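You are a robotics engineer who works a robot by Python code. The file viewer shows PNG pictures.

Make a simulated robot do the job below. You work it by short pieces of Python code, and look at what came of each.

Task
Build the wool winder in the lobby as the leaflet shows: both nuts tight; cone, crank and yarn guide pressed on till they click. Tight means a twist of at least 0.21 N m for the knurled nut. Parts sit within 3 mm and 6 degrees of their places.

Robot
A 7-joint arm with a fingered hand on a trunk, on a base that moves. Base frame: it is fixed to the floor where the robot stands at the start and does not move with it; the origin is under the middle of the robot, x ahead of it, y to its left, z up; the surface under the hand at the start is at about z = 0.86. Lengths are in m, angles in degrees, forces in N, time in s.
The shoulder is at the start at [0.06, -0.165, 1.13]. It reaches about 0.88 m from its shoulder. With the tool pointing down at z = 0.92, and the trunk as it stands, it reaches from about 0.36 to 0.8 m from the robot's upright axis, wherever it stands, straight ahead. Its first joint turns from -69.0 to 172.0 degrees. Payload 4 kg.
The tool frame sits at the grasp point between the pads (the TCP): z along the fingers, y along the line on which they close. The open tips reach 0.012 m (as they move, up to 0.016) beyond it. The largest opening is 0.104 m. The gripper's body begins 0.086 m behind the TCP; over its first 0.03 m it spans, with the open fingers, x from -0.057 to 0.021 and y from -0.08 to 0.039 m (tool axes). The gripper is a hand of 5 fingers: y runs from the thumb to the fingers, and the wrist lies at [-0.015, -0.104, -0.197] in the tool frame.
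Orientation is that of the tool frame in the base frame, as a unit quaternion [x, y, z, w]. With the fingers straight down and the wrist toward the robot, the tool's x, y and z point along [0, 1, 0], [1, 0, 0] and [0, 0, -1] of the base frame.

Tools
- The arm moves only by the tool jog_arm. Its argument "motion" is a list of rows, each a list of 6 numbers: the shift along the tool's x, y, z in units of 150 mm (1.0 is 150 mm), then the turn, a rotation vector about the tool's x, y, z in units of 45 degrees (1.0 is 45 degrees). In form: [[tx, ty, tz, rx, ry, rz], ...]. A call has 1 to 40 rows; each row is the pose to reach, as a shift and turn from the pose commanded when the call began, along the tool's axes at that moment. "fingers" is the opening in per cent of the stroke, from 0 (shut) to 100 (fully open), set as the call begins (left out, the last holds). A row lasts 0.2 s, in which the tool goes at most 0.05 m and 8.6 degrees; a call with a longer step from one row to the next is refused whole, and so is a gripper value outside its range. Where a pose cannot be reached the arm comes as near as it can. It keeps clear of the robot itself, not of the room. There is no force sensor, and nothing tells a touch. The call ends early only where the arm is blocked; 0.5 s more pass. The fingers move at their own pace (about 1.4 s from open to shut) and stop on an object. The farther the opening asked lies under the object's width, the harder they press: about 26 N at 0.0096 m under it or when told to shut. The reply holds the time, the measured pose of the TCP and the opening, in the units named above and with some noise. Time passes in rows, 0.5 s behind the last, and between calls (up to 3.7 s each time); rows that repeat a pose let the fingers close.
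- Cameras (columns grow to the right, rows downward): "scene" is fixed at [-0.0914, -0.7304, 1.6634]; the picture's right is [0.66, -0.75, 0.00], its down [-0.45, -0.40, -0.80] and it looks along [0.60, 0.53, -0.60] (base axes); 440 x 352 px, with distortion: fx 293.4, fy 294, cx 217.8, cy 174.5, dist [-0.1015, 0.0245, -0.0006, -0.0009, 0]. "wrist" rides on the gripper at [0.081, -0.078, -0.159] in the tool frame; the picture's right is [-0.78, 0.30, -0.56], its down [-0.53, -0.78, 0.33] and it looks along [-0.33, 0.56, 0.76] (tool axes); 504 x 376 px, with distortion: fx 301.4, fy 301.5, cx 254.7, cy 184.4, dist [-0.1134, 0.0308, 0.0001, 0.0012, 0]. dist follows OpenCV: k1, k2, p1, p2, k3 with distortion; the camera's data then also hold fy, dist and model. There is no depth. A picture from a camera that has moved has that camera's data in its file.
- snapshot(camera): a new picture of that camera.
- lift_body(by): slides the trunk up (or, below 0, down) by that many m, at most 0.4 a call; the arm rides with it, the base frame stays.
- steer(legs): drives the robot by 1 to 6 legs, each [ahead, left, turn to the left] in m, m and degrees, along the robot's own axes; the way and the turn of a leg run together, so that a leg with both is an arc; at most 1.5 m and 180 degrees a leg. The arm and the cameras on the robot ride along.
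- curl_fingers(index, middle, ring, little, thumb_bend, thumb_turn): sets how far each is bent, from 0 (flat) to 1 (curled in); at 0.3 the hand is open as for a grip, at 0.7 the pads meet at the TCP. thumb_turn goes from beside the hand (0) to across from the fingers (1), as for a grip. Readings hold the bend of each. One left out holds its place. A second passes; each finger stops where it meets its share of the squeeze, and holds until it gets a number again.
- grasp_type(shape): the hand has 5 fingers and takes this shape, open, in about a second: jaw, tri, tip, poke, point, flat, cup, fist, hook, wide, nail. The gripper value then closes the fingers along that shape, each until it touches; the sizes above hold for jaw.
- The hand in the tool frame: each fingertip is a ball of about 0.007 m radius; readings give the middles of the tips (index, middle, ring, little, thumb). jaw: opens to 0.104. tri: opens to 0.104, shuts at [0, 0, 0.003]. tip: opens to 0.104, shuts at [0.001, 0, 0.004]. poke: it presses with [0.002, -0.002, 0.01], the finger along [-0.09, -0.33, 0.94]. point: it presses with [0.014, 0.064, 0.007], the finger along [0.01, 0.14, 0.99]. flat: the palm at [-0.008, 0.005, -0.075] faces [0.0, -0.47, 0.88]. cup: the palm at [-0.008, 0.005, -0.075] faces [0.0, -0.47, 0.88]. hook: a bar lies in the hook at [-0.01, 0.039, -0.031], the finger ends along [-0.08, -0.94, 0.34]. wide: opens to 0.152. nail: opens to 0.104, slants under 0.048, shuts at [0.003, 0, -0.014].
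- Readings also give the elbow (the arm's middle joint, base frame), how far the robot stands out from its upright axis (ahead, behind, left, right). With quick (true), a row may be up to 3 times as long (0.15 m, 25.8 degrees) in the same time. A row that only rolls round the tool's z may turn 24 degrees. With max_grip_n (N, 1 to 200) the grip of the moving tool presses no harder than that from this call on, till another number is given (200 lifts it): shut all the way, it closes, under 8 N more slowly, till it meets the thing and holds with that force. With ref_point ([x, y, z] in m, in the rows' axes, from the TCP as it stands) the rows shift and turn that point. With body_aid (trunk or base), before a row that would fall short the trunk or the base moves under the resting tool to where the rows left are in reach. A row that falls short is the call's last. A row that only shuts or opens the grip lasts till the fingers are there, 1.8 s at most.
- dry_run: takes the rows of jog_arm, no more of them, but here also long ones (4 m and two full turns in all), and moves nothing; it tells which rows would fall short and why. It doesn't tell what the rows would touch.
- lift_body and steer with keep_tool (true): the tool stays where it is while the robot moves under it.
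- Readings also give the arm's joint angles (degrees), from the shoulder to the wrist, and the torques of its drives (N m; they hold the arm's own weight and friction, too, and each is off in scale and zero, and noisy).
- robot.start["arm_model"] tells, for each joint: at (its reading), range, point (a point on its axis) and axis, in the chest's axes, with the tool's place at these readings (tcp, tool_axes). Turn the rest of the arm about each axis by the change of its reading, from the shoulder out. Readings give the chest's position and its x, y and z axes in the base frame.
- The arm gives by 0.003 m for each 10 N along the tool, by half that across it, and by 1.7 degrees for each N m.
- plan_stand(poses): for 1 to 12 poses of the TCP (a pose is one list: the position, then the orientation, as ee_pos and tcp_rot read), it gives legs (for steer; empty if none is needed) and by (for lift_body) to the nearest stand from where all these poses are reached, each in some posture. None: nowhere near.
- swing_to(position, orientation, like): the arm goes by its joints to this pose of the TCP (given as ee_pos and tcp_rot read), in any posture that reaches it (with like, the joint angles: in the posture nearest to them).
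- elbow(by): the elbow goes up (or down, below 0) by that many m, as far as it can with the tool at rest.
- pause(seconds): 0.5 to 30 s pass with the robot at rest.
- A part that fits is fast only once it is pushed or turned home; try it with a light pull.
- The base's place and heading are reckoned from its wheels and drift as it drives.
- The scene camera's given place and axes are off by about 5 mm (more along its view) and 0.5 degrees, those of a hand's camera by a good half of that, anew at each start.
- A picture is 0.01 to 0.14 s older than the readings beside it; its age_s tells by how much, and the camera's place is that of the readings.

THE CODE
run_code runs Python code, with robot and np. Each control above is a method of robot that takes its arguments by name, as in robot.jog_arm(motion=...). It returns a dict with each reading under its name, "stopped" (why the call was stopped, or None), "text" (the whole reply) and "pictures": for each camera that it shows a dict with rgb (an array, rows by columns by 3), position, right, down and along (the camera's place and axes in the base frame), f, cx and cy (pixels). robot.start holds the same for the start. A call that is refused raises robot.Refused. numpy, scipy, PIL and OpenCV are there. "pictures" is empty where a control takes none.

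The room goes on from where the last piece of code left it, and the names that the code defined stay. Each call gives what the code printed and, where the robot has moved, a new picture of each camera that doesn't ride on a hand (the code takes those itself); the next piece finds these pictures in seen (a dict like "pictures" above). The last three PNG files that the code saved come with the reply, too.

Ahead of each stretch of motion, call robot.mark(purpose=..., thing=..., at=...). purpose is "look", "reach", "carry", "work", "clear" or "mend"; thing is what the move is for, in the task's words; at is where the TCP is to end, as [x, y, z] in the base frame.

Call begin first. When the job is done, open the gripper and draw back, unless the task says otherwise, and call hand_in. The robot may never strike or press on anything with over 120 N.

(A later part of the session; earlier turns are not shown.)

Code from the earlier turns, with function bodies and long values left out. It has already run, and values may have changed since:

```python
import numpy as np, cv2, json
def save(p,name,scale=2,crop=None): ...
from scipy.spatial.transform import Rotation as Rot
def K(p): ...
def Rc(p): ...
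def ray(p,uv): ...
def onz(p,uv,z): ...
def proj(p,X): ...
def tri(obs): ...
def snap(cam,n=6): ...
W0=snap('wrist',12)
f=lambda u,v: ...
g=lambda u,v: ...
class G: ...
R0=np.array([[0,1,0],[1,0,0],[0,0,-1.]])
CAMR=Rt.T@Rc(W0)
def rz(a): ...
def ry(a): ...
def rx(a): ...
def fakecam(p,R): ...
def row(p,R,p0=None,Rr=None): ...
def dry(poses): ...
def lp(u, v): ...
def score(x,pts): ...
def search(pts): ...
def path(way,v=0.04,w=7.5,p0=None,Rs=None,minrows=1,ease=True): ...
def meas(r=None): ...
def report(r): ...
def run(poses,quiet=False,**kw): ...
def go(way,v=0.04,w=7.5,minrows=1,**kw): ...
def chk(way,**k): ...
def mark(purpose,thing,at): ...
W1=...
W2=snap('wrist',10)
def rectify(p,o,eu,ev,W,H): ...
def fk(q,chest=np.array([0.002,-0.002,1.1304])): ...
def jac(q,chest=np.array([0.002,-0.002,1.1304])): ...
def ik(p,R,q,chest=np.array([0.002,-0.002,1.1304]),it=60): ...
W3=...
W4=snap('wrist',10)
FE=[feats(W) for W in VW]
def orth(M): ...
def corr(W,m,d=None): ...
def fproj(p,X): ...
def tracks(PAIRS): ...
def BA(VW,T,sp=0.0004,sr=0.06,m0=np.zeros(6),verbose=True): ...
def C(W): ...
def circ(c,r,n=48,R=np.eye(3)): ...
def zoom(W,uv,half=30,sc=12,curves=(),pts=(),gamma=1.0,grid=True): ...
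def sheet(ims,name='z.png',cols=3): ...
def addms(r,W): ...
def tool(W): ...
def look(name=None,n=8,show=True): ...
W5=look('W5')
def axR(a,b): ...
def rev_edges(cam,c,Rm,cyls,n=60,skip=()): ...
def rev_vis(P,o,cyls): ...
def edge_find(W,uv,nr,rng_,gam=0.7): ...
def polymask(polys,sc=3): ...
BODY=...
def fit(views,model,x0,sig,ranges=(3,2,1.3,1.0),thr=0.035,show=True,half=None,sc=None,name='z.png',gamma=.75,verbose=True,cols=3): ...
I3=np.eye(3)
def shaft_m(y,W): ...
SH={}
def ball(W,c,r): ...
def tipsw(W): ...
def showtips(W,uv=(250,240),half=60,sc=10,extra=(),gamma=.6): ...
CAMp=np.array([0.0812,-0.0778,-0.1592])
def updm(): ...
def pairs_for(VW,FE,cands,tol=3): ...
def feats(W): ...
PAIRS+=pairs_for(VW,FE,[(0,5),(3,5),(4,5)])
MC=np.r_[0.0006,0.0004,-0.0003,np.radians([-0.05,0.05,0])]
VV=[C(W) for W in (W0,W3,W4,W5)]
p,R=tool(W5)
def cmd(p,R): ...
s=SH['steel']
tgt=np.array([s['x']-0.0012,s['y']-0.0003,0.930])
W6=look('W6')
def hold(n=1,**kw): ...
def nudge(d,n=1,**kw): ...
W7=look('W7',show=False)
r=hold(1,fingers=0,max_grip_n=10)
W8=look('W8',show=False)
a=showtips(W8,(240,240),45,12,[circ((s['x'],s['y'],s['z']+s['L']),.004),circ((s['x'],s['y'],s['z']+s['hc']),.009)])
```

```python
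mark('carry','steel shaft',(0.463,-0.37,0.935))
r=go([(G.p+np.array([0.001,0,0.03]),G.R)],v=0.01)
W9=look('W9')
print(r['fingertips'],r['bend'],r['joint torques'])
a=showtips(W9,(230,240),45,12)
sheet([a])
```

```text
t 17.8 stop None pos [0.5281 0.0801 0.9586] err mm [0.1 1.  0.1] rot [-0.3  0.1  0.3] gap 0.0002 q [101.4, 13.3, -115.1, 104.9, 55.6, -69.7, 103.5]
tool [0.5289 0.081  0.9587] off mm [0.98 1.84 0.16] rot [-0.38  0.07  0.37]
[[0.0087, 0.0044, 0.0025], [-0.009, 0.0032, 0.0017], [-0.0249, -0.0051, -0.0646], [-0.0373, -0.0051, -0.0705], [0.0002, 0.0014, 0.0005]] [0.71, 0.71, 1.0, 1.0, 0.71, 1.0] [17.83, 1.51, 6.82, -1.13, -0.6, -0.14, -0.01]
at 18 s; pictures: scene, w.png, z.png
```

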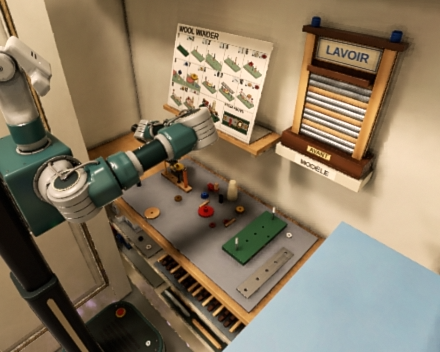

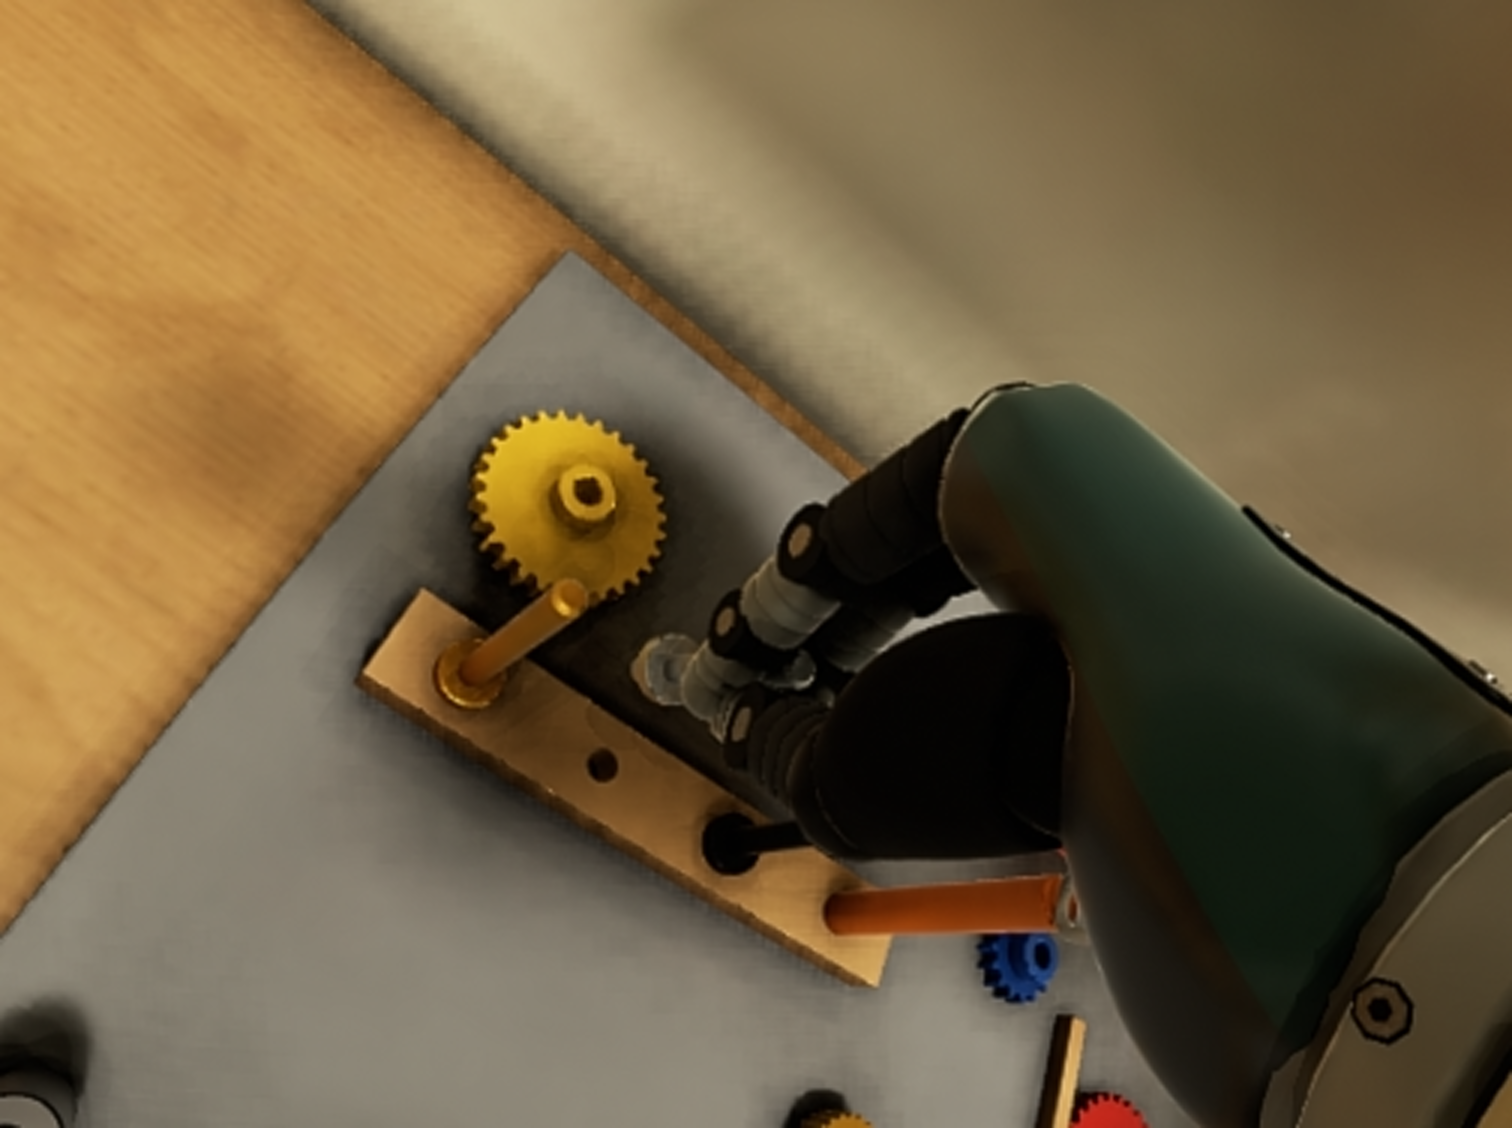

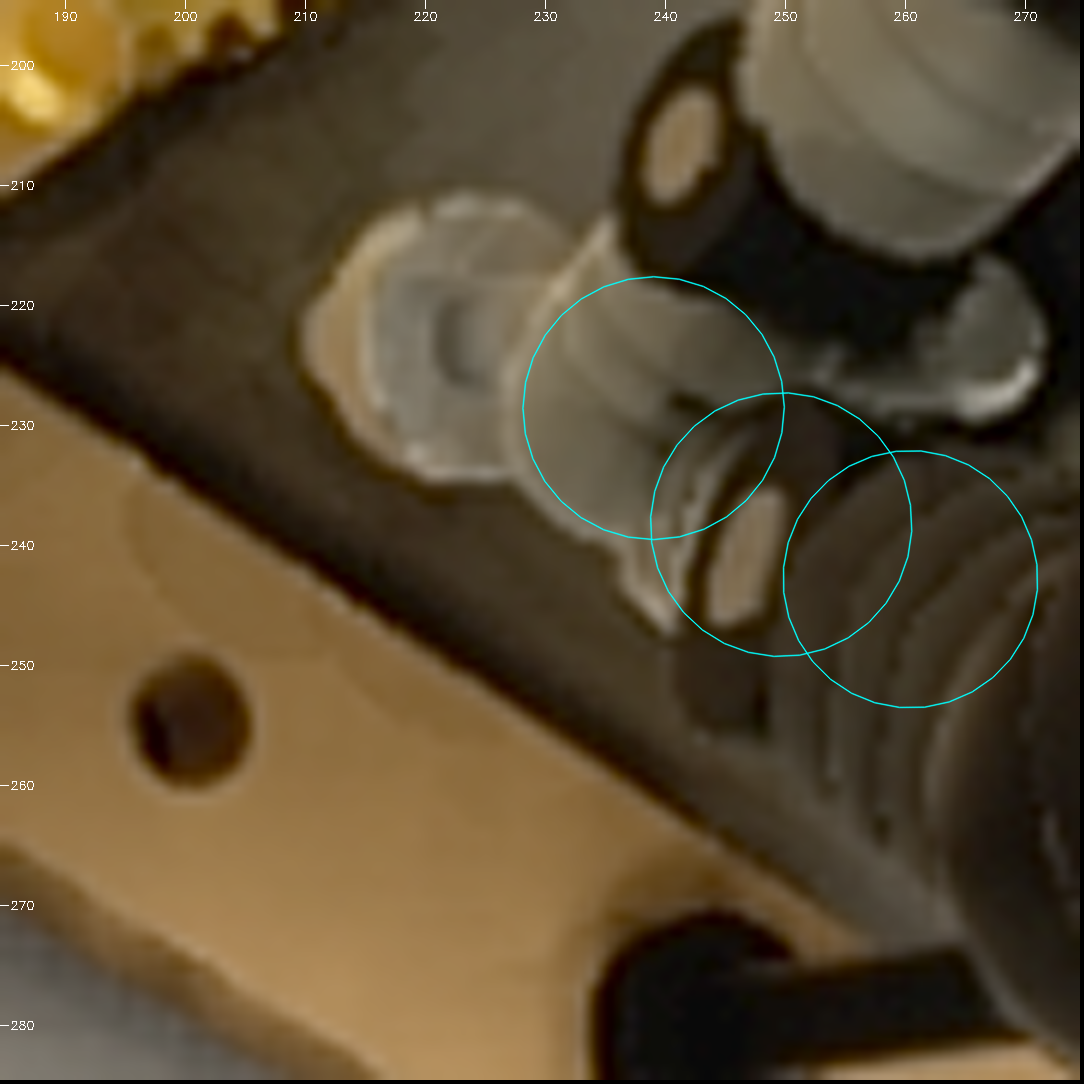

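```python
W9['mask']=polymask([BODY,[(681,680),(712,630),(720,595),(800,510),(960,410),(980,600),(830,700),(815,680),(817,645),(790,640),(780,690),(800,860),(730,770),(700,725)]])
def held_m(cyls,skip=()):
    def m(y,W):
        p,R=tool(W); Rm=R@np.diag([1,-1,-1.])@axR(y['a'],y['b'])
        return [(p+R@np.array([y['x'],y['y'],y['z']]),Rm,cyls(y),skip)]
    return m
def Ct(W):
    q=C(W); q['tool']=tool(W); return q
_tool=tool
def tool(W): return W['tool'] if 'tool' in W else _tool(W)
shc=lambda y:[(.004,-y['hc']-y['hp'],.004,-y['hc']),(.009,-y['hc'],.009,0),(.004,0,.004,y['L'])]
hs=held_m(shc,('2b','0t'))
y0=dict(x=0,y=.018,z=.040,a=np.radians(-10),b=0,hc=.005,hp=.012,L=.052)
Wc=Ct(W9)
p,R=tool(W9)
for z in (0.036,0.039,0.042): print(R.T@(onz(Wc,(225,222.5),p[2]-z)-p))
for z in (-0.010,-0.013,-0.016): print(R.T@(onz(Wc,(266,222),p[2]-z)-p))
```

```text
[0.0065 0.0196 0.036 ]
[0.0053 0.0211 0.039 ]
[0.0042 0.0226 0.042 ]
[-0.0018  0.0119 -0.01  ]
[-0.0001  0.0101 -0.013 ]
[ 0.0015  0.0083 -0.016 ]
at 18 s; pictures: none, as the robot has not moved
```

```python
def align(d,Rb=R0):
    d=np.array(d,float);d/=np.linalg.norm(d); v=np.cross(d,[0,0,1.]); s_=np.linalg.norm(v)
    return Rb@Rot.from_rotvec(v/max(s_,1e-9)*np.arcsin(s_)).as_matrix()
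Rh=align((0.0058,0.0107,0.051))
G.off=np.array([-0.0005,0.0025,0.0008])
way=[cmd((0.505,0.078,0.995),R0),cmd((0.455,0.0,1.01),align((0.002,0.0035,0.051))),cmd((0.445,-0.2,1.02),Rh),cmd((0.45,-0.38,1.03),Rh)]
r=chk(way,v=0.035)
if 'every row is in reach' in r['text']:
    r=go(way,v=0.035)
    W10=look('W10'); print(r['fingertips'],r['bend'],r['elbow'])
```

```text
16 every row is in reach

t 21.5 stop None pos [ 0.4503 -0.3822  1.0286] err mm [-0.2  0.3 -0.6] rot [-0.2 -0.3  0.1] gap 0.0002 q [118.7, 87.2, -117.2, 115.9, 73.8, -71.2, 29.3]
tool [ 0.4512 -0.3814  1.0297] off mm [0.69 1.11 0.51] rot [-0.15 -0.18  0.19]
[[0.0087, 0.0044, 0.0025], [-0.009, 0.0032, 0.0017], [-0.0247, -0.0049, -0.0663], [-0.0373, -0.0051, -0.0705], [0.0, 0.0019, 0.0002]] [0.71, 0.71, 1.0, 1.0, 0.7, 1.0] [0.0953, -0.5072, 1.2399]
at 22 s; pictures: scene, w.png
```

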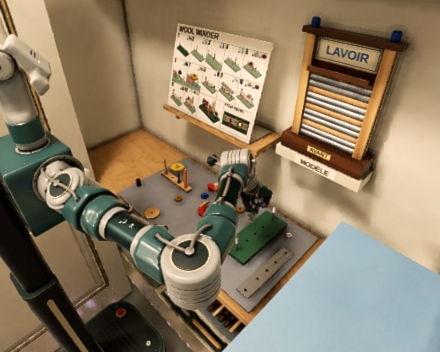

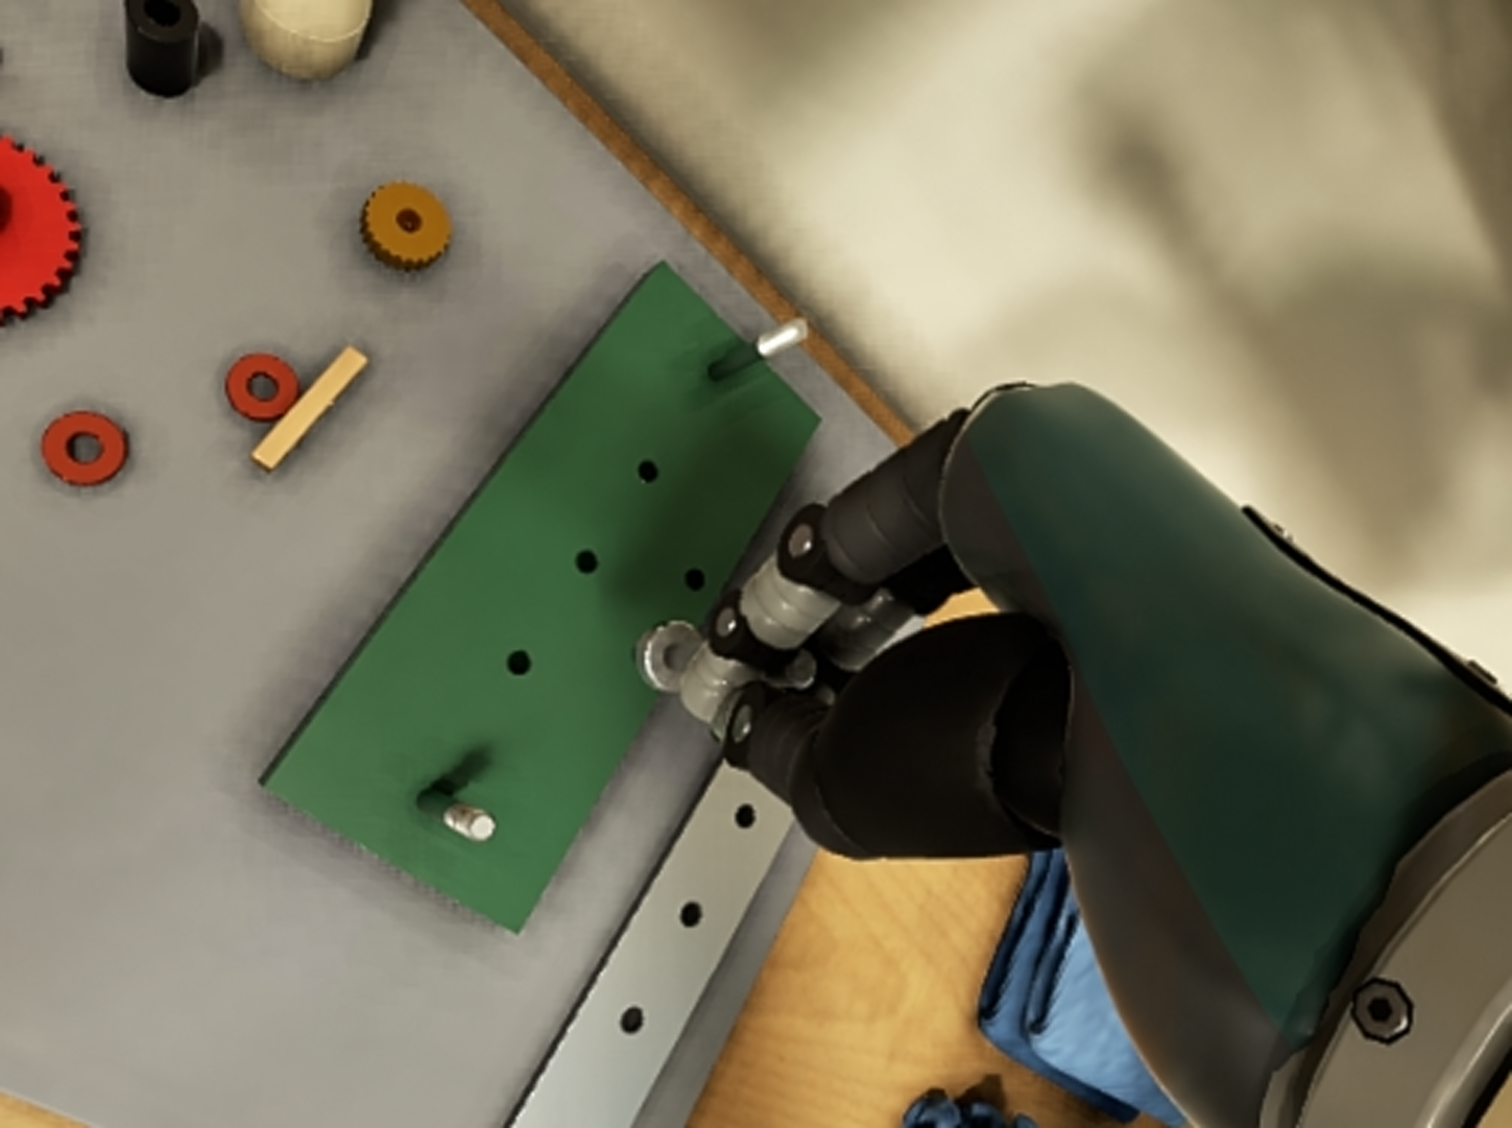

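```python
W10['mask']=polymask([BODY,[(632,660),(650,625),(690,615),(712,620),(720,595),(800,510),(960,410),(980,600),(1060,850),(830,860),(730,770),(700,725),(650,695)]])
for n,a,b in [('h1',(997,1075),(518,662)),('h2',(1013,1003),(586,561)),('h3',(1027,935),(647,470)),('hg',(1060,993),(695,579))]:
    print(n,tri([(C(W0),f(*a)),(C(W10),f(*b))]))
for n,a,b in [('cFL',(806,640),(664,262)),('cNR',(797,1110),(518,933)),('studtop',(801,1040),(482,826)),('washA',(511,836),(85,448)),('washB',(598,775),(262,386)),('nutB',(665,650),(409,219)),('br1',(891,1084),(631,1019)),('br2',(913,1008),(690,913))]:
    print(n,tri([(C(W3),f(*a)),(C(W10),f(*b))]))
sheet([zoom(C(W10),(238,220),36,12,gamma=.7),zoom(C(W10),(155,268),24,12,gamma=.6),zoom(C(W10),(252,117),24,12,gamma=.6),zoom(C(W10),(185,203),28,12,gamma=.6)],cols=2)
```

```text
h1 (array([ 0.4616, -0.3729,  0.8881]), [[0.2, -0.6], [-0.5, 0.8]])
h2 (array([ 0.5052, -0.3753,  0.8893]), [[0.2, -0.5], [-0.6, 0.8]])
h3 (array([ 0.5489, -0.3777,  0.8898]), [[0.3, -0.4], [-0.5, 0.6]])
hg (array([ 0.5248, -0.4168,  0.8892]), [[0.2, -0.5], [-0.6, 0.7]])
cFL (array([ 0.6294, -0.34  ,  0.8841]), [[0.7, -0.7], [-1.2, 1.0]])
cNR (array([ 0.3834, -0.423 ,  0.882 ]), [[-0.0, -0.2], [0.0, 0.3]])
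studtop (array([ 0.4082, -0.373 ,  0.9384]), [[-0.0, -0.6], [-0.1, 1.0]])
washA (array([ 0.4484, -0.2266,  0.8712]), [[0.2, -0.6], [-0.5, 0.9]])
washB (array([ 0.4955, -0.2546,  0.8723]), [[0.2, -0.5], [-0.5, 0.8]])
nutB (array([ 0.5714, -0.2574,  0.8844]), [[0.3, -0.5], [-0.6, 0.7]])
br1 (array([ 0.3917, -0.4021,  0.9862]), [[5.8, 8.2], [-7.0, -15.7]])
br2 (array([ 0.4215, -0.4007,  0.9916]), [[5.7, 9.6], [-6.5, -18.0]])
at 22 s; pictures: z.png
```

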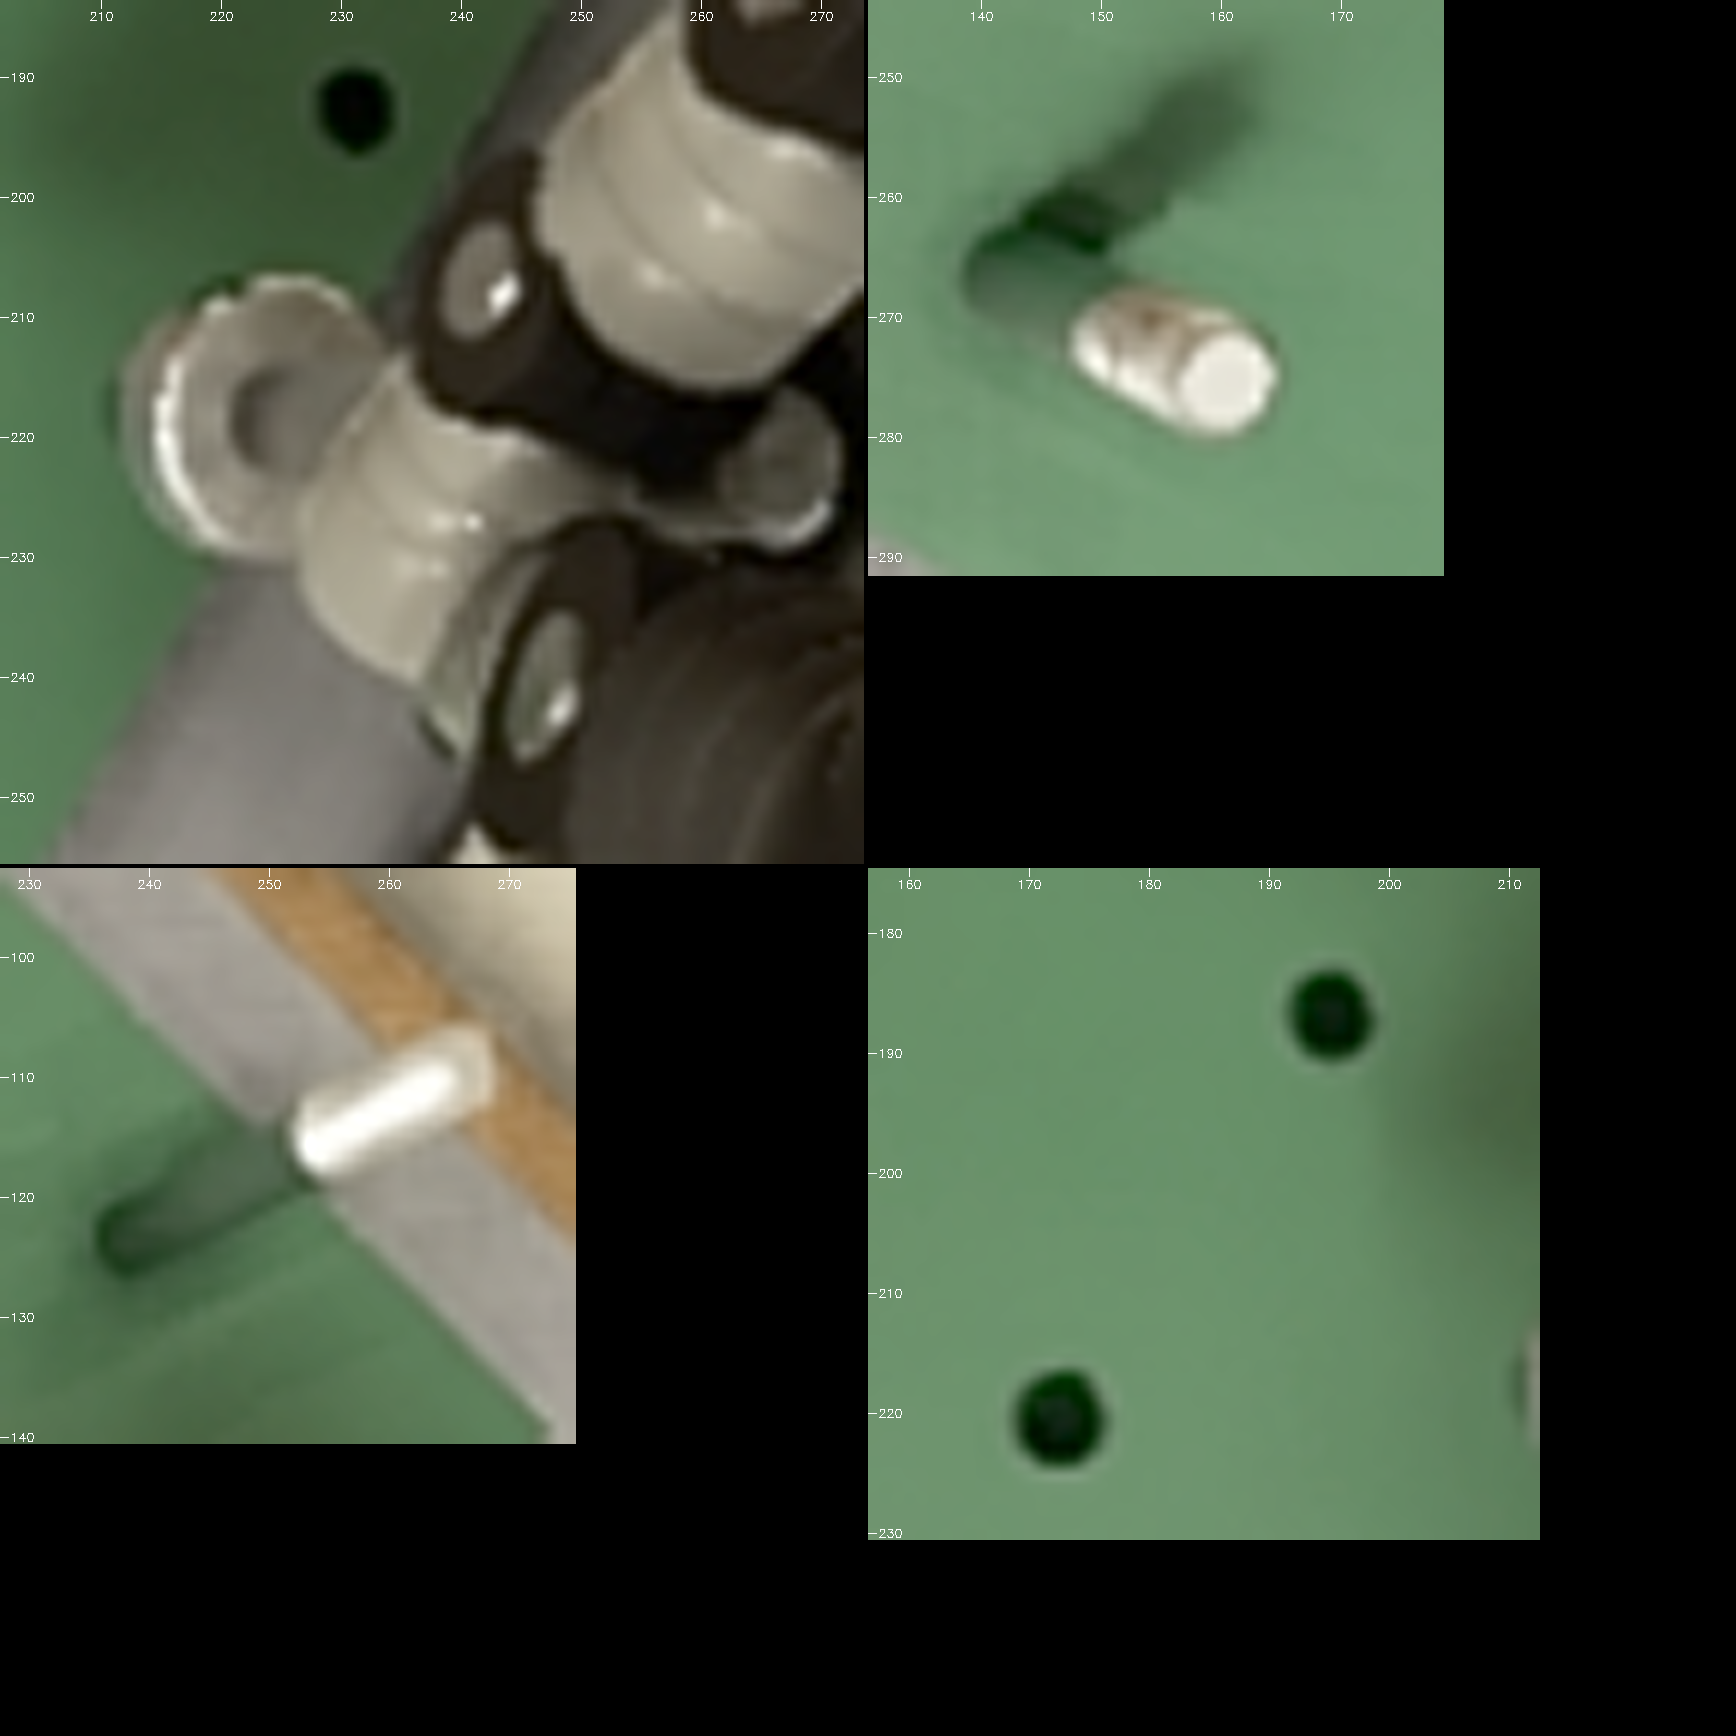

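```python
Wc=Ct(W10); p,R=tool(W10)
def intool(Wc,uv,z):
    p,R=tool(Wc); d=R.T@ray(Wc,uv); o=R.T@(Wc['position']-p); return o+d*(z-o[2])/d[2]
print(intool(Wc,(224.8,218.4),0.038),intool(Wc,(266.3,222.3),-0.0125))
Wc['mask']=polymask([BODY,[(681,680),(712,630),(720,595),(800,510),(960,410),(980,600),(830,700),(820,680),(820,645),(790,640),(780,670),(770,700),(800,860),(730,770),(700,725)]])
hs=held_m(lambda y:[(.009,-y['hc'],.009,0),(.004,0,.004,y['L'])],())
yy=fit([Wc],hs,dict(x=.006,y=.0235,z=.038,a=np.radians(-14),b=np.radians(-7),hc=.005,L=.052),dict(x=.002,y=.002,z=.001,a=.03,b=.03,hc=.001,L=.0005),name=None,sc=14)
a=G.ims[0]
S10=snap('scene',20)
sheet([a,zoom(S10,(255,218),40,11,gamma=.6)])
```

```text
[0.0071 0.0235 0.038 ] [-0.0007  0.0103 -0.0125]
x=7.39(0.25) y=22.91(0.36) z=36.42(0.72) a=-256.83(4.04) b=-152.61(8.30) hc=1.17(0.44) L=52.17(0.47) n [171] rms 0.37
at 22 s; pictures: z.png
```

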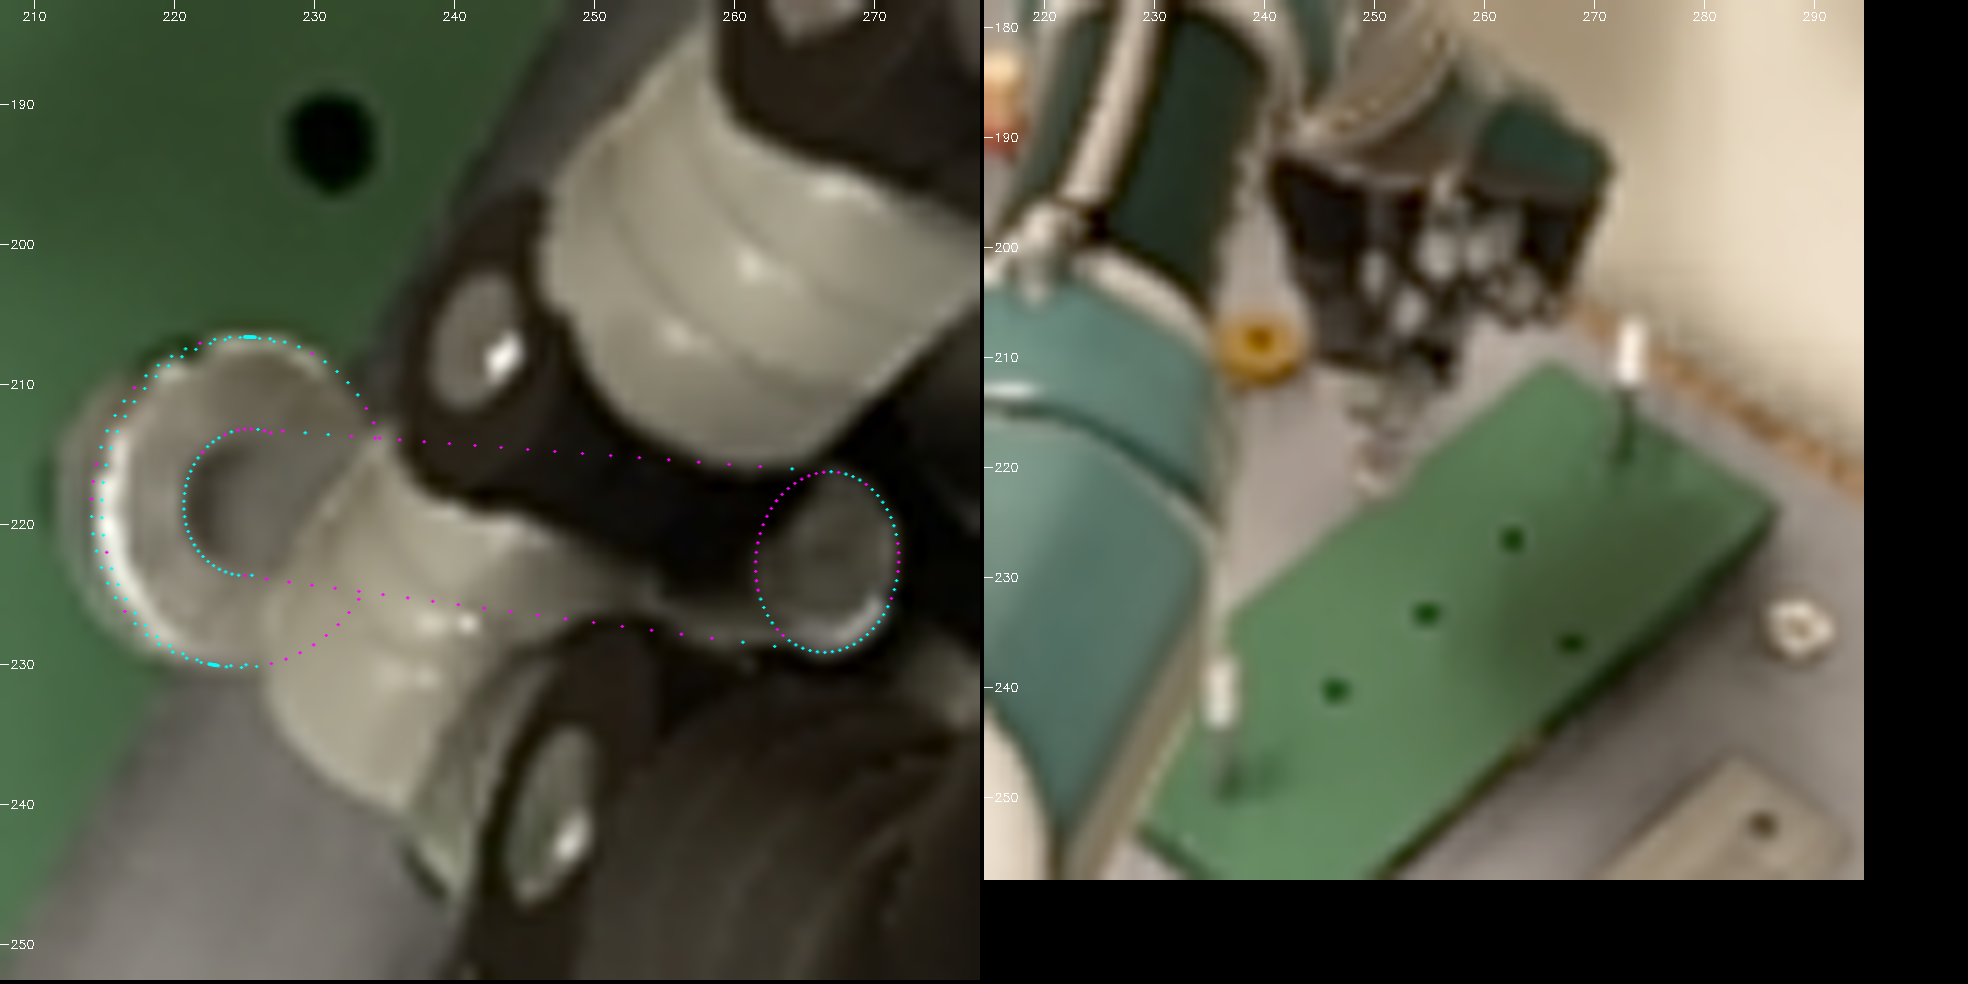

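```python
def heldpose(y):
    c=np.array([y['x'],y['y'],y['z']]); d=-(np.diag([1,-1,-1.])@axR(y['a'],y['b']))[:,2]; return c,d
c,d=heldpose(yy); print(c,d)
tip=c+d*0.017
Rh=align(d)
H1=np.array([0.4625,-0.3745,0.886])
tgt=H1+[0,0,0.022]-Rh@tip; print(tgt)
G.rfix=Rot.from_rotvec(np.radians([-0.18,-0.1,0.18])).as_matrix()
r=go([cmd(tgt,Rh)],v=0.025)
W11=look('W11'); print(r['fingertips'],r['bend'],r['elbow'])
```

```text
[0.0074 0.0229 0.0364] [0.1503 0.253  0.9557]
[ 0.4497 -0.3759  0.9667]
t 22.7 stop None pos [ 0.4484 -0.377   0.9656] err mm [-0.6 -0.  -0.6] rot [-0.1 -0.4 -0.2] gap 0.0002 q [110.7, 83.7, -120.7, 115.1, 67.6, -65.4, 34.4]
tool [ 0.4477 -0.3761  0.967 ] off mm [-1.33  0.86  0.78] rot [-0.1  -0.2   0.09]
[[0.0087, 0.0044, 0.0025], [-0.009, 0.0032, 0.0017], [-0.0247, -0.0049, -0.0663], [-0.0373, -0.0051, -0.0705], [0.0, 0.0019, 0.0002]] [0.71, 0.71, 1.0, 1.0, 0.7, 1.0] [0.1136, -0.5021, 1.2443]
at 23 s; pictures: scene, w.png
```

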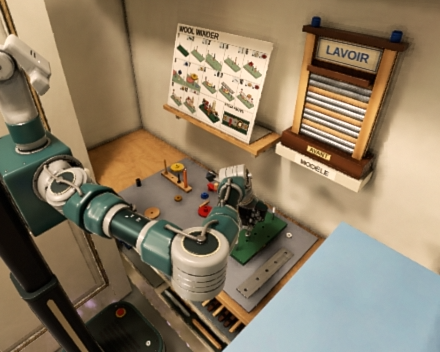

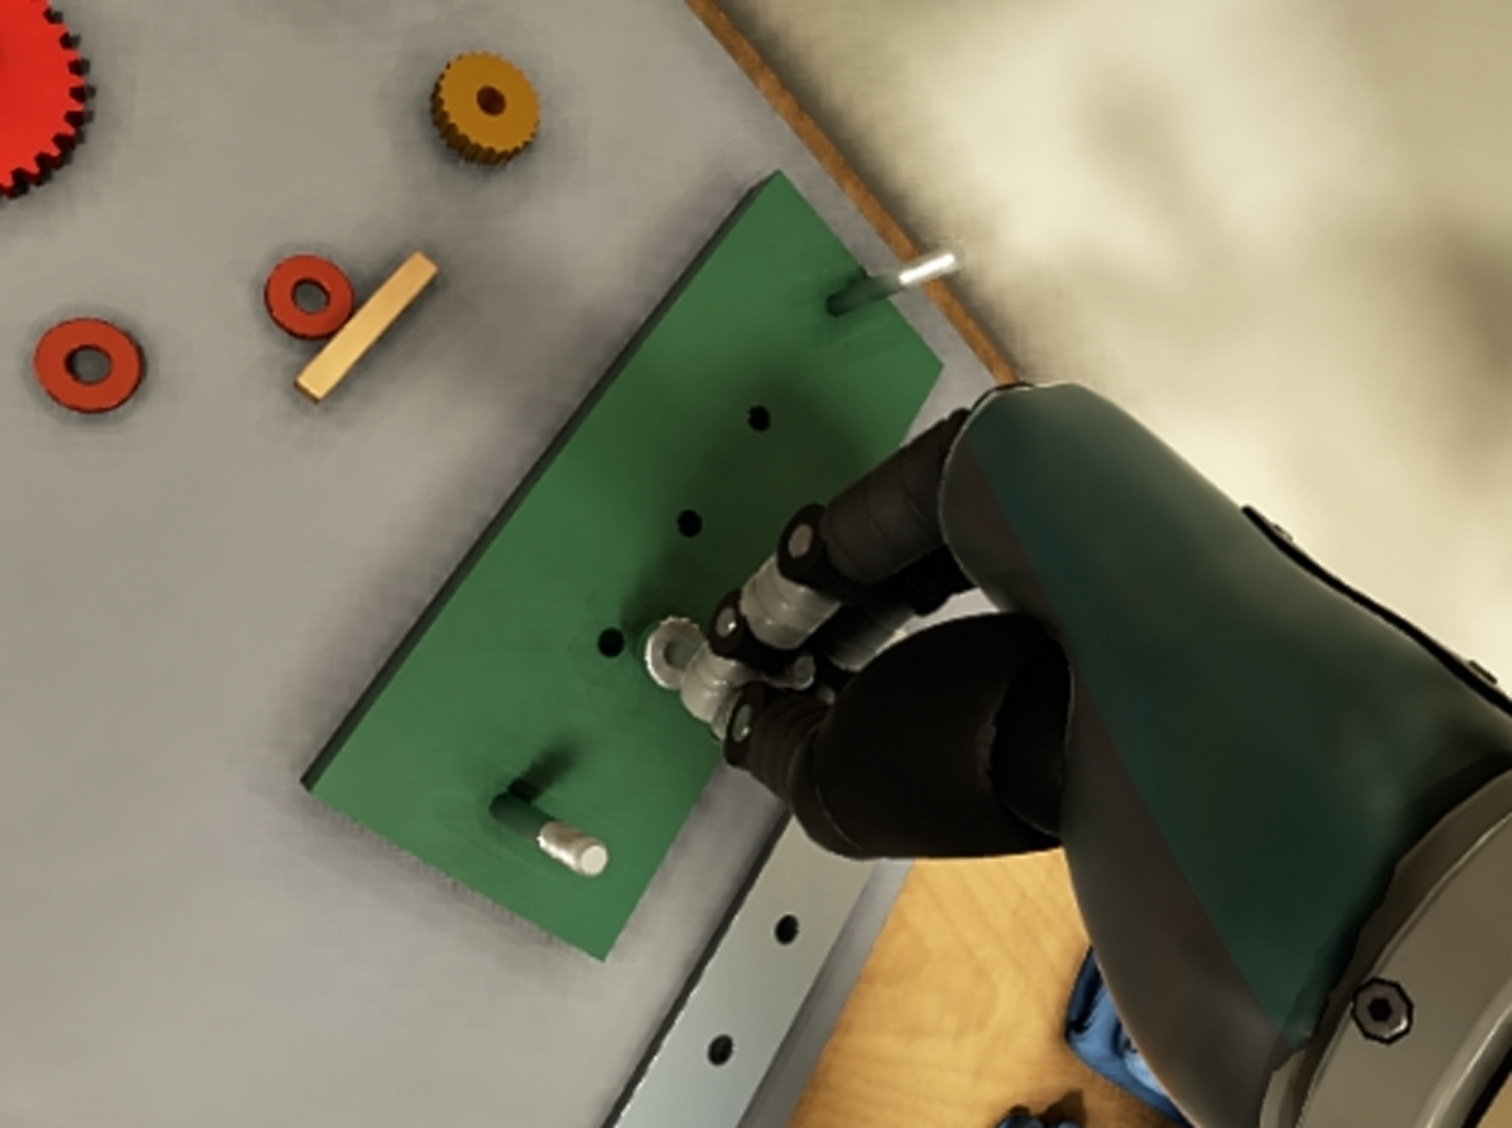

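```python
W11['mask']=W10['mask']
def disc_m(y,W): return [((y['x'],y['y'],y['z']),I3,[(y['r'],-1e-6,y['r'],0)],('0b','0s'))]
def center(W,X,r,ranges=(3,2,1.2),show=False,thr=0.03):
    Wc=W if W.get('isC') else C(W)
    y=fit([Wc],disc_m,dict(x=X[0],y=X[1],z=X[2],r=r),dict(x=.003,y=.003,r=.0007),ranges=ranges,show=show,name=None,verbose=False,thr=thr)
    return fproj(Wc,np.array([y['x'],y['y'],y['z']]))[0],y
LM=dict(h1=((0.4620,-0.3745,0.886),.0043),h2=((0.5060,-0.3770,0.886),.0043),h3=((0.5500,-0.3795,0.886),.0043),hg=((0.5258,-0.4187,0.886),.0043),
 washA=((0.4484,-0.2266,0.8712),.011),washB=((0.4955,-0.2546,0.8715),.011),nutB=((0.5714,-0.2574,0.8844),.004),nutA=((0.4571,-0.0338,0.8844),.004),blue=((0.5425,-0.0968,0.885),.004),yel=((0.5936,0.1227,0.896),.004))
ALLV=dict(W0=W0,W1=W1,W2=W2,W3=W3,W4=W4,W5=W5,W10=W10,W11=W11)
OBS={}; ims=[]
for n,(X,r_) in LM.items():
    for vn,W in ALLV.items():
        if vn in('W1','W2'): continue
        uv=fproj(C(W),np.array(X))[0]
        if not(8<uv[0]<496 and 8<uv[1]<368) or ((np.array(X)-W['position'])@W['along'])<0.05 or cv2.dilate(W['mask'],np.ones((7,7),np.uint8))[int(uv[1]),int(uv[0])]: continue
        u,y=center(W,X,r_,show=True); OBS[n,vn]=u; im=cv2.resize(G.ims[0],(230,230)); cv2.putText(im,n+' '+vn,(20,220),0,.6,(255,255,0),1); ims.append(im)
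        print(n,vn,u.round(2),round(y['r']*1e3,2),end='; ')
sheet(ims,cols=8)
```

```text
h1 W0 [332.15 358.13] 3.96; h1 W10 [172.51 220.49] 4.02; h1 W11 [203.27 213.8 ] 4.07; h2 W0 [337.36 334.11] 3.53; h2 W10 [195.07 186.89] 4.01; h2 W11 [229.47 174.03] 4.15; h3 W0 [341.92 311.5 ] 3.58; h3 W10 [215.5  156.65] 3.95; h3 W11 [252.65 139.11] 4.02; hg W0 [352.86 330.6 ] 3.85; hg W10 [231.27 192.7 ] 4.15; washA W3 [169.53 278.35] 11.5; washA W4 [294.95 359.48] 11.9; washA W10 [ 28.04 148.98] 11.5; washA W11 [ 29.49 121.31] 11.47; washB W3 [198.5  258.08] 11.69; washB W4 [315.81 332.58] 12.0; washB W10 [ 87.2  128.82] 11.55; washB W11 [102.99  98.79] 11.57; nutB W3 [221.1  216.41] 4.2; nutB W10 [135.89  73.09] 4.25; nutB W11 [163.23  33.2 ] 4.25; nutA W0 [162.46 282.38] 4.12; nutA W3 [ 46.21 200.54] 4.18; nutA W4 [182.09 297.74] 4.2; blue W0 [221.9  248.69] 3.75; blue W3 [125.67 175.85] 4.29; blue W4 [249.18 256.2 ] 4.05; blue W5 [340.94 319.55] 4.26; yel W0 [113.8  142.93] 4.29; yel W4 [123.11 130.16] 4.24; yel W5 [192.97 170.25] 4.44;
at 23 s; pictures: z.png
```

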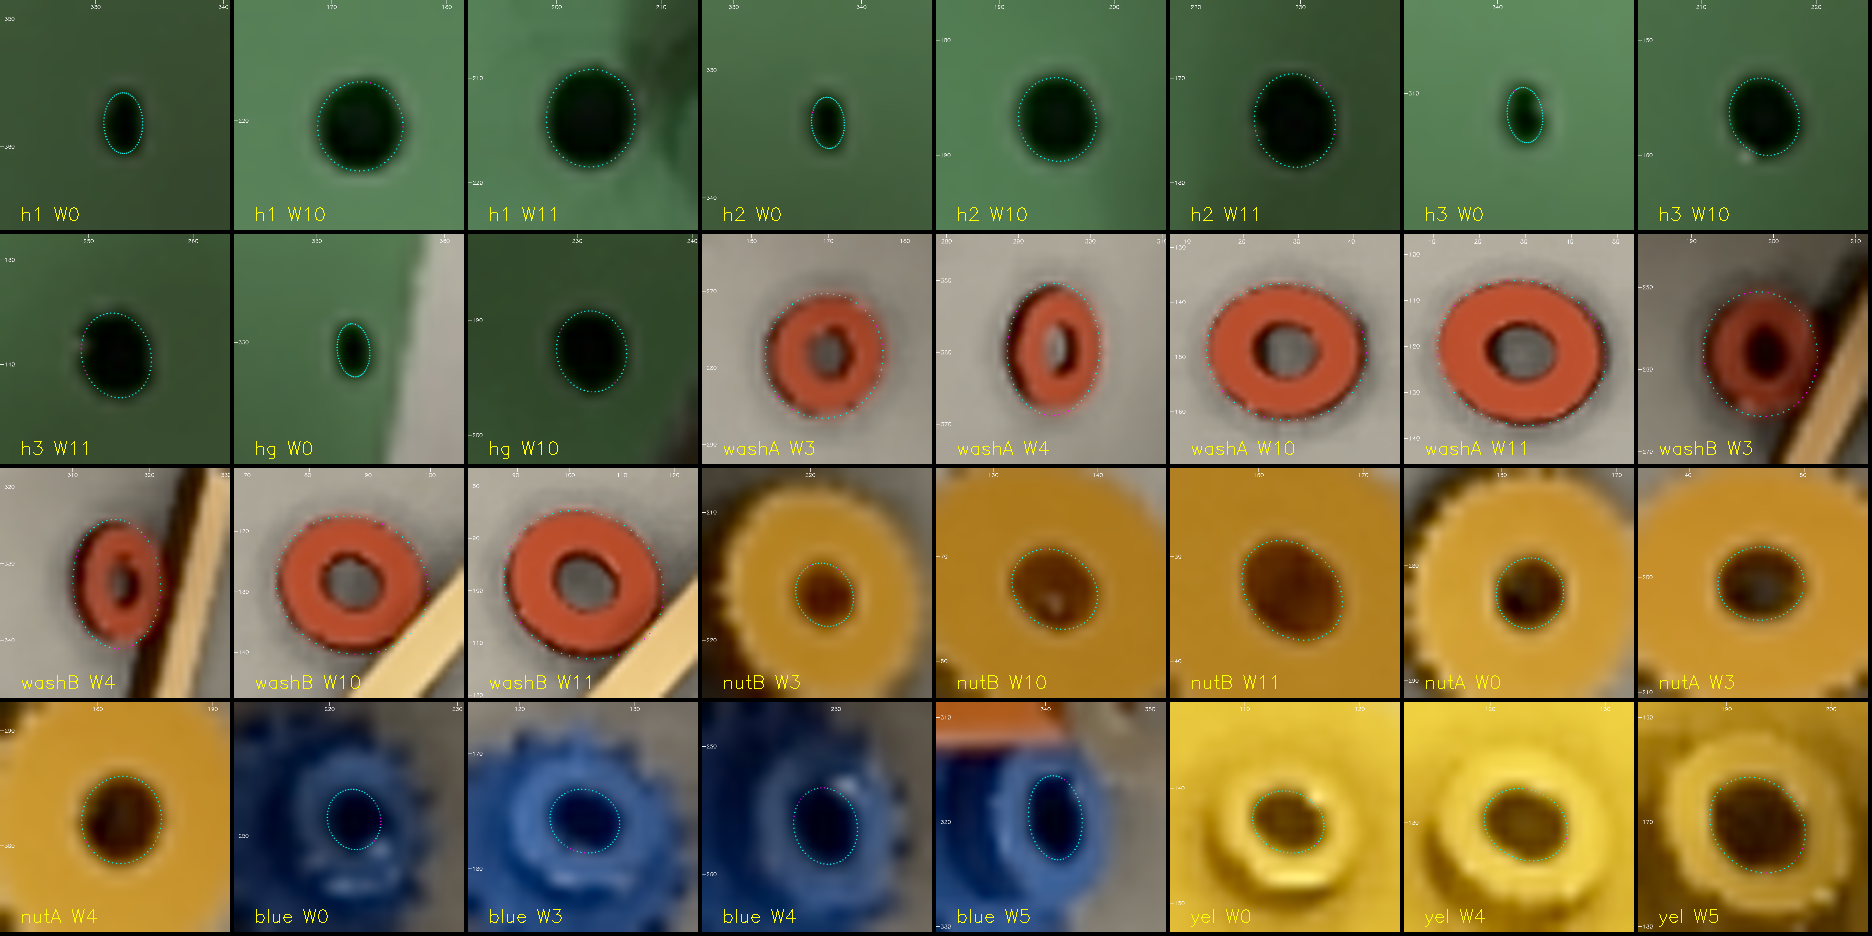

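```python
VW=[W0,W1,W2,W3,W4,W5,W10,W11]; VN=['W0','W1','W2','W3','W4','W5','W10','W11']
FE+= [feats(W10),feats(W11)]; PAIRS+=pairs_for(VW,FE,[(3,6),(3,7),(6,7),(0,6),(4,6)])
T=tracks(PAIRS); nT=len(T); names=list(LM)
for n in names: T.append([(VN.index(vn),u[0],u[1]) for (a,vn),u in OBS.items() if a==n])
m,D,XX=BA(VW,T,0.0006,0.08)
for n,X in zip(names,XX[nT:]): print(n,X)
print(fproj(corr(W5,m),tipsw(W5)[[0,1,4]]))
```

```text
(3, 6, 5) (3, 7, 5) (6, 7, 51) (0, 6, 0) (4, 6, 2) cost 1352.504040024418 2372 mount mm [-0.1238 -0.4491 -0.2317] deg [ 0.1008  0.0122 -0.099 ] sd [1.599  0.9511 1.1243 0.1358 0.0896 0.0881]
[[-0.12  0.09  0.12  0.03 -0.02  0.01]
 [-0.1   0.14  0.36 -0.01  0.    0.02]
 [ 0.07 -0.13 -0.28  0.03 -0.01 -0.01]
 [-0.08 -0.18  0.41 -0.   -0.1  -0.08]
 [ 0.11 -0.55 -0.67 -0.12  0.09 -0.01]
 [ 0.29  0.22  0.03  0.02  0.03  0.08]
 [-0.18  0.39  0.06  0.04  0.05 -0.02]
 [ 0.03  0.02  0.01  0.02 -0.04  0.03]]
h1 [ 0.4629 -0.3711  0.8883]
h2 [ 0.5067 -0.3735  0.889 ]
h3 [ 0.5505 -0.3762  0.8887]
hg [ 0.5266 -0.4151  0.888 ]
washA [ 0.4489 -0.2248  0.8729]
washB [ 0.4958 -0.2528  0.8732]
nutB [ 0.5715 -0.2554  0.8853]
nutA [ 0.4584 -0.0324  0.8855]
blue [ 0.5442 -0.0958  0.8867]
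yel [0.5975 0.1254 0.8929]
[[247.2135 209.6944]
 [266.1307 219.8953]
 [235.7908 277.2046]]
at 23 s; pictures: none, as the robot has not moved
```

```python
MCold=MC.copy(); MC=m.copy()
LMX={n:X.copy() for n,X in zip(names,XX[nT:])}; LMR={n:LM[n][1] for n in names}
for n in ('h1','h2','h3','hg'): LMX[n][2]=0.8885; LMR[n]=0.0041
for n in ('washA','washB'): LMR[n]=0.0115
RF={vn:corr(W,m,D[i]) for i,(vn,W) in enumerate(zip(VN,VW))}
for W in RF.values(): W['isC']=True
for n in ('h1','h2','h3','hg'):
    Xs=[onz(RF[vn],OBS[n,vn],0.8885) for vn in ('W10','W11') if (n,vn) in OBS]; LMX[n]=np.mean(Xs,0); print(n,np.array(Xs).round(5).tolist())
MR=Rot.from_rotvec(MC[3:]).as_matrix()
def toolc(Wc):
    M=Rc(Wc)@MR.T; pos=Wc['position']-M@MC[:3]; R=M@CAMR.T; return pos-R@CAMp,R
def tool(W): return toolc(W) if W.get('isC') else _tool(W)
def C(W):
    if W.get('isC'): return W
    q=corr(W,MC); q['isC']=True; return q
VV=[RF[k] for k in ('W0','W3','W4','W5')]
for n in SH:
    SH[n]=fit(VV,shaft_m,dict(SH[n],a=0,b=0,z=0.885,hc=.005,y=SH[n]['y']+0.002,L=SH[n]['z']+SH[n]['L']-0.885),dict(x=.003,y=.003,z=.001,rc=.001,hc=.001,r=.0005,L=.004),show=False)
s=SH['steel']
Wc=C(W8); 
print(intool(Wc,(221.3,246.2),tool(Wc)[0][2]-s['z']-s['hc']), intool(Wc,(261.5,227.7),tool(Wc)[0][2]-s['z']-s['L']))
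Wc=RF['W11']; Wc['mask']=polymask([BODY,[(681,680),(712,630),(720,595),(800,510),(960,410),(980,600),(830,700),(820,680),(820,645),(790,640),(780,670),(770,700),(800,860),(730,770),(700,725)]])
hs=held_m(lambda y:[(.009,-.001,.009,0),(.004,0,.004,y['L'])],('0b','0s'))
yy=fit([Wc],hs,dict(yy,L=.052),dict(x=.002,y=.002,z=.002,a=.03,b=.03,L=.0003),name=None,sc=14)
c,d=heldpose(yy); print(c,d,c-d*0.04)
p,R=tool(Wc); print('tip',p+R@(c+d*0.017),R@d,'hole',LMX['h1'])
a=zoom(Wc,(218,216),22,20,[circ(p+R@(c+d*k),.004) for k in (.014,.018)]+[circ(p+R@(c+d*.004),.009),circ(LMX['h1'],.0042)],gamma=.5)
S11=snap('scene',20)
sheet([G.ims[0],a],cols=2)
```

```text
h1 [[0.46286, -0.37096, 0.8885], [0.46284, -0.37102, 0.8885]]
h2 [[0.50673, -0.37365, 0.8885], [0.50697, -0.3737, 0.8885]]
h3 [[0.55059, -0.37624, 0.8885], [0.55072, -0.37637, 0.8885]]
hg [[0.52642, -0.41488, 0.8885]]
x=530.89(0.06) y=83.41(0.05) z=887.69(0.27) rc=8.90(0.04) hc=0.77(0.30) r=4.00(0.04) L=53.42(0.28) n [145, 69, 146, 189] rms 0.42
x=527.71(0.08) y=38.11(0.04) z=884.57(0.31) rc=8.64(0.05) hc=4.13(0.49) r=3.56(0.06) L=40.39(0.35) n [183, 168, 159, 0] rms 0.4
x=534.56(0.09) y=128.05(0.04) z=884.34(0.51) rc=9.18(0.04) hc=1.89(0.50) r=4.08(0.04) L=68.72(0.50) n [164, 0, 166, 180] rms 0.47
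[0.0011 0.0048 0.0418] [ 0.0018  0.007  -0.0108]
x=9.57(0.42) y=23.88(0.64) z=35.07(1.24) a=-279.60(4.41) b=-189.09(7.19) L=52.04(0.30) n [79] rms 0.39
[0.0096 0.0239 0.0351] [0.1855 0.2743 0.9436] [ 0.0021  0.0129 -0.0027]
tip [ 0.4625 -0.3716  0.9091] [ 0.0256  0.0379 -0.999 ] hole [ 0.4628 -0.371   0.8885]
at 23 s; pictures: none, as the robot has not moved
```

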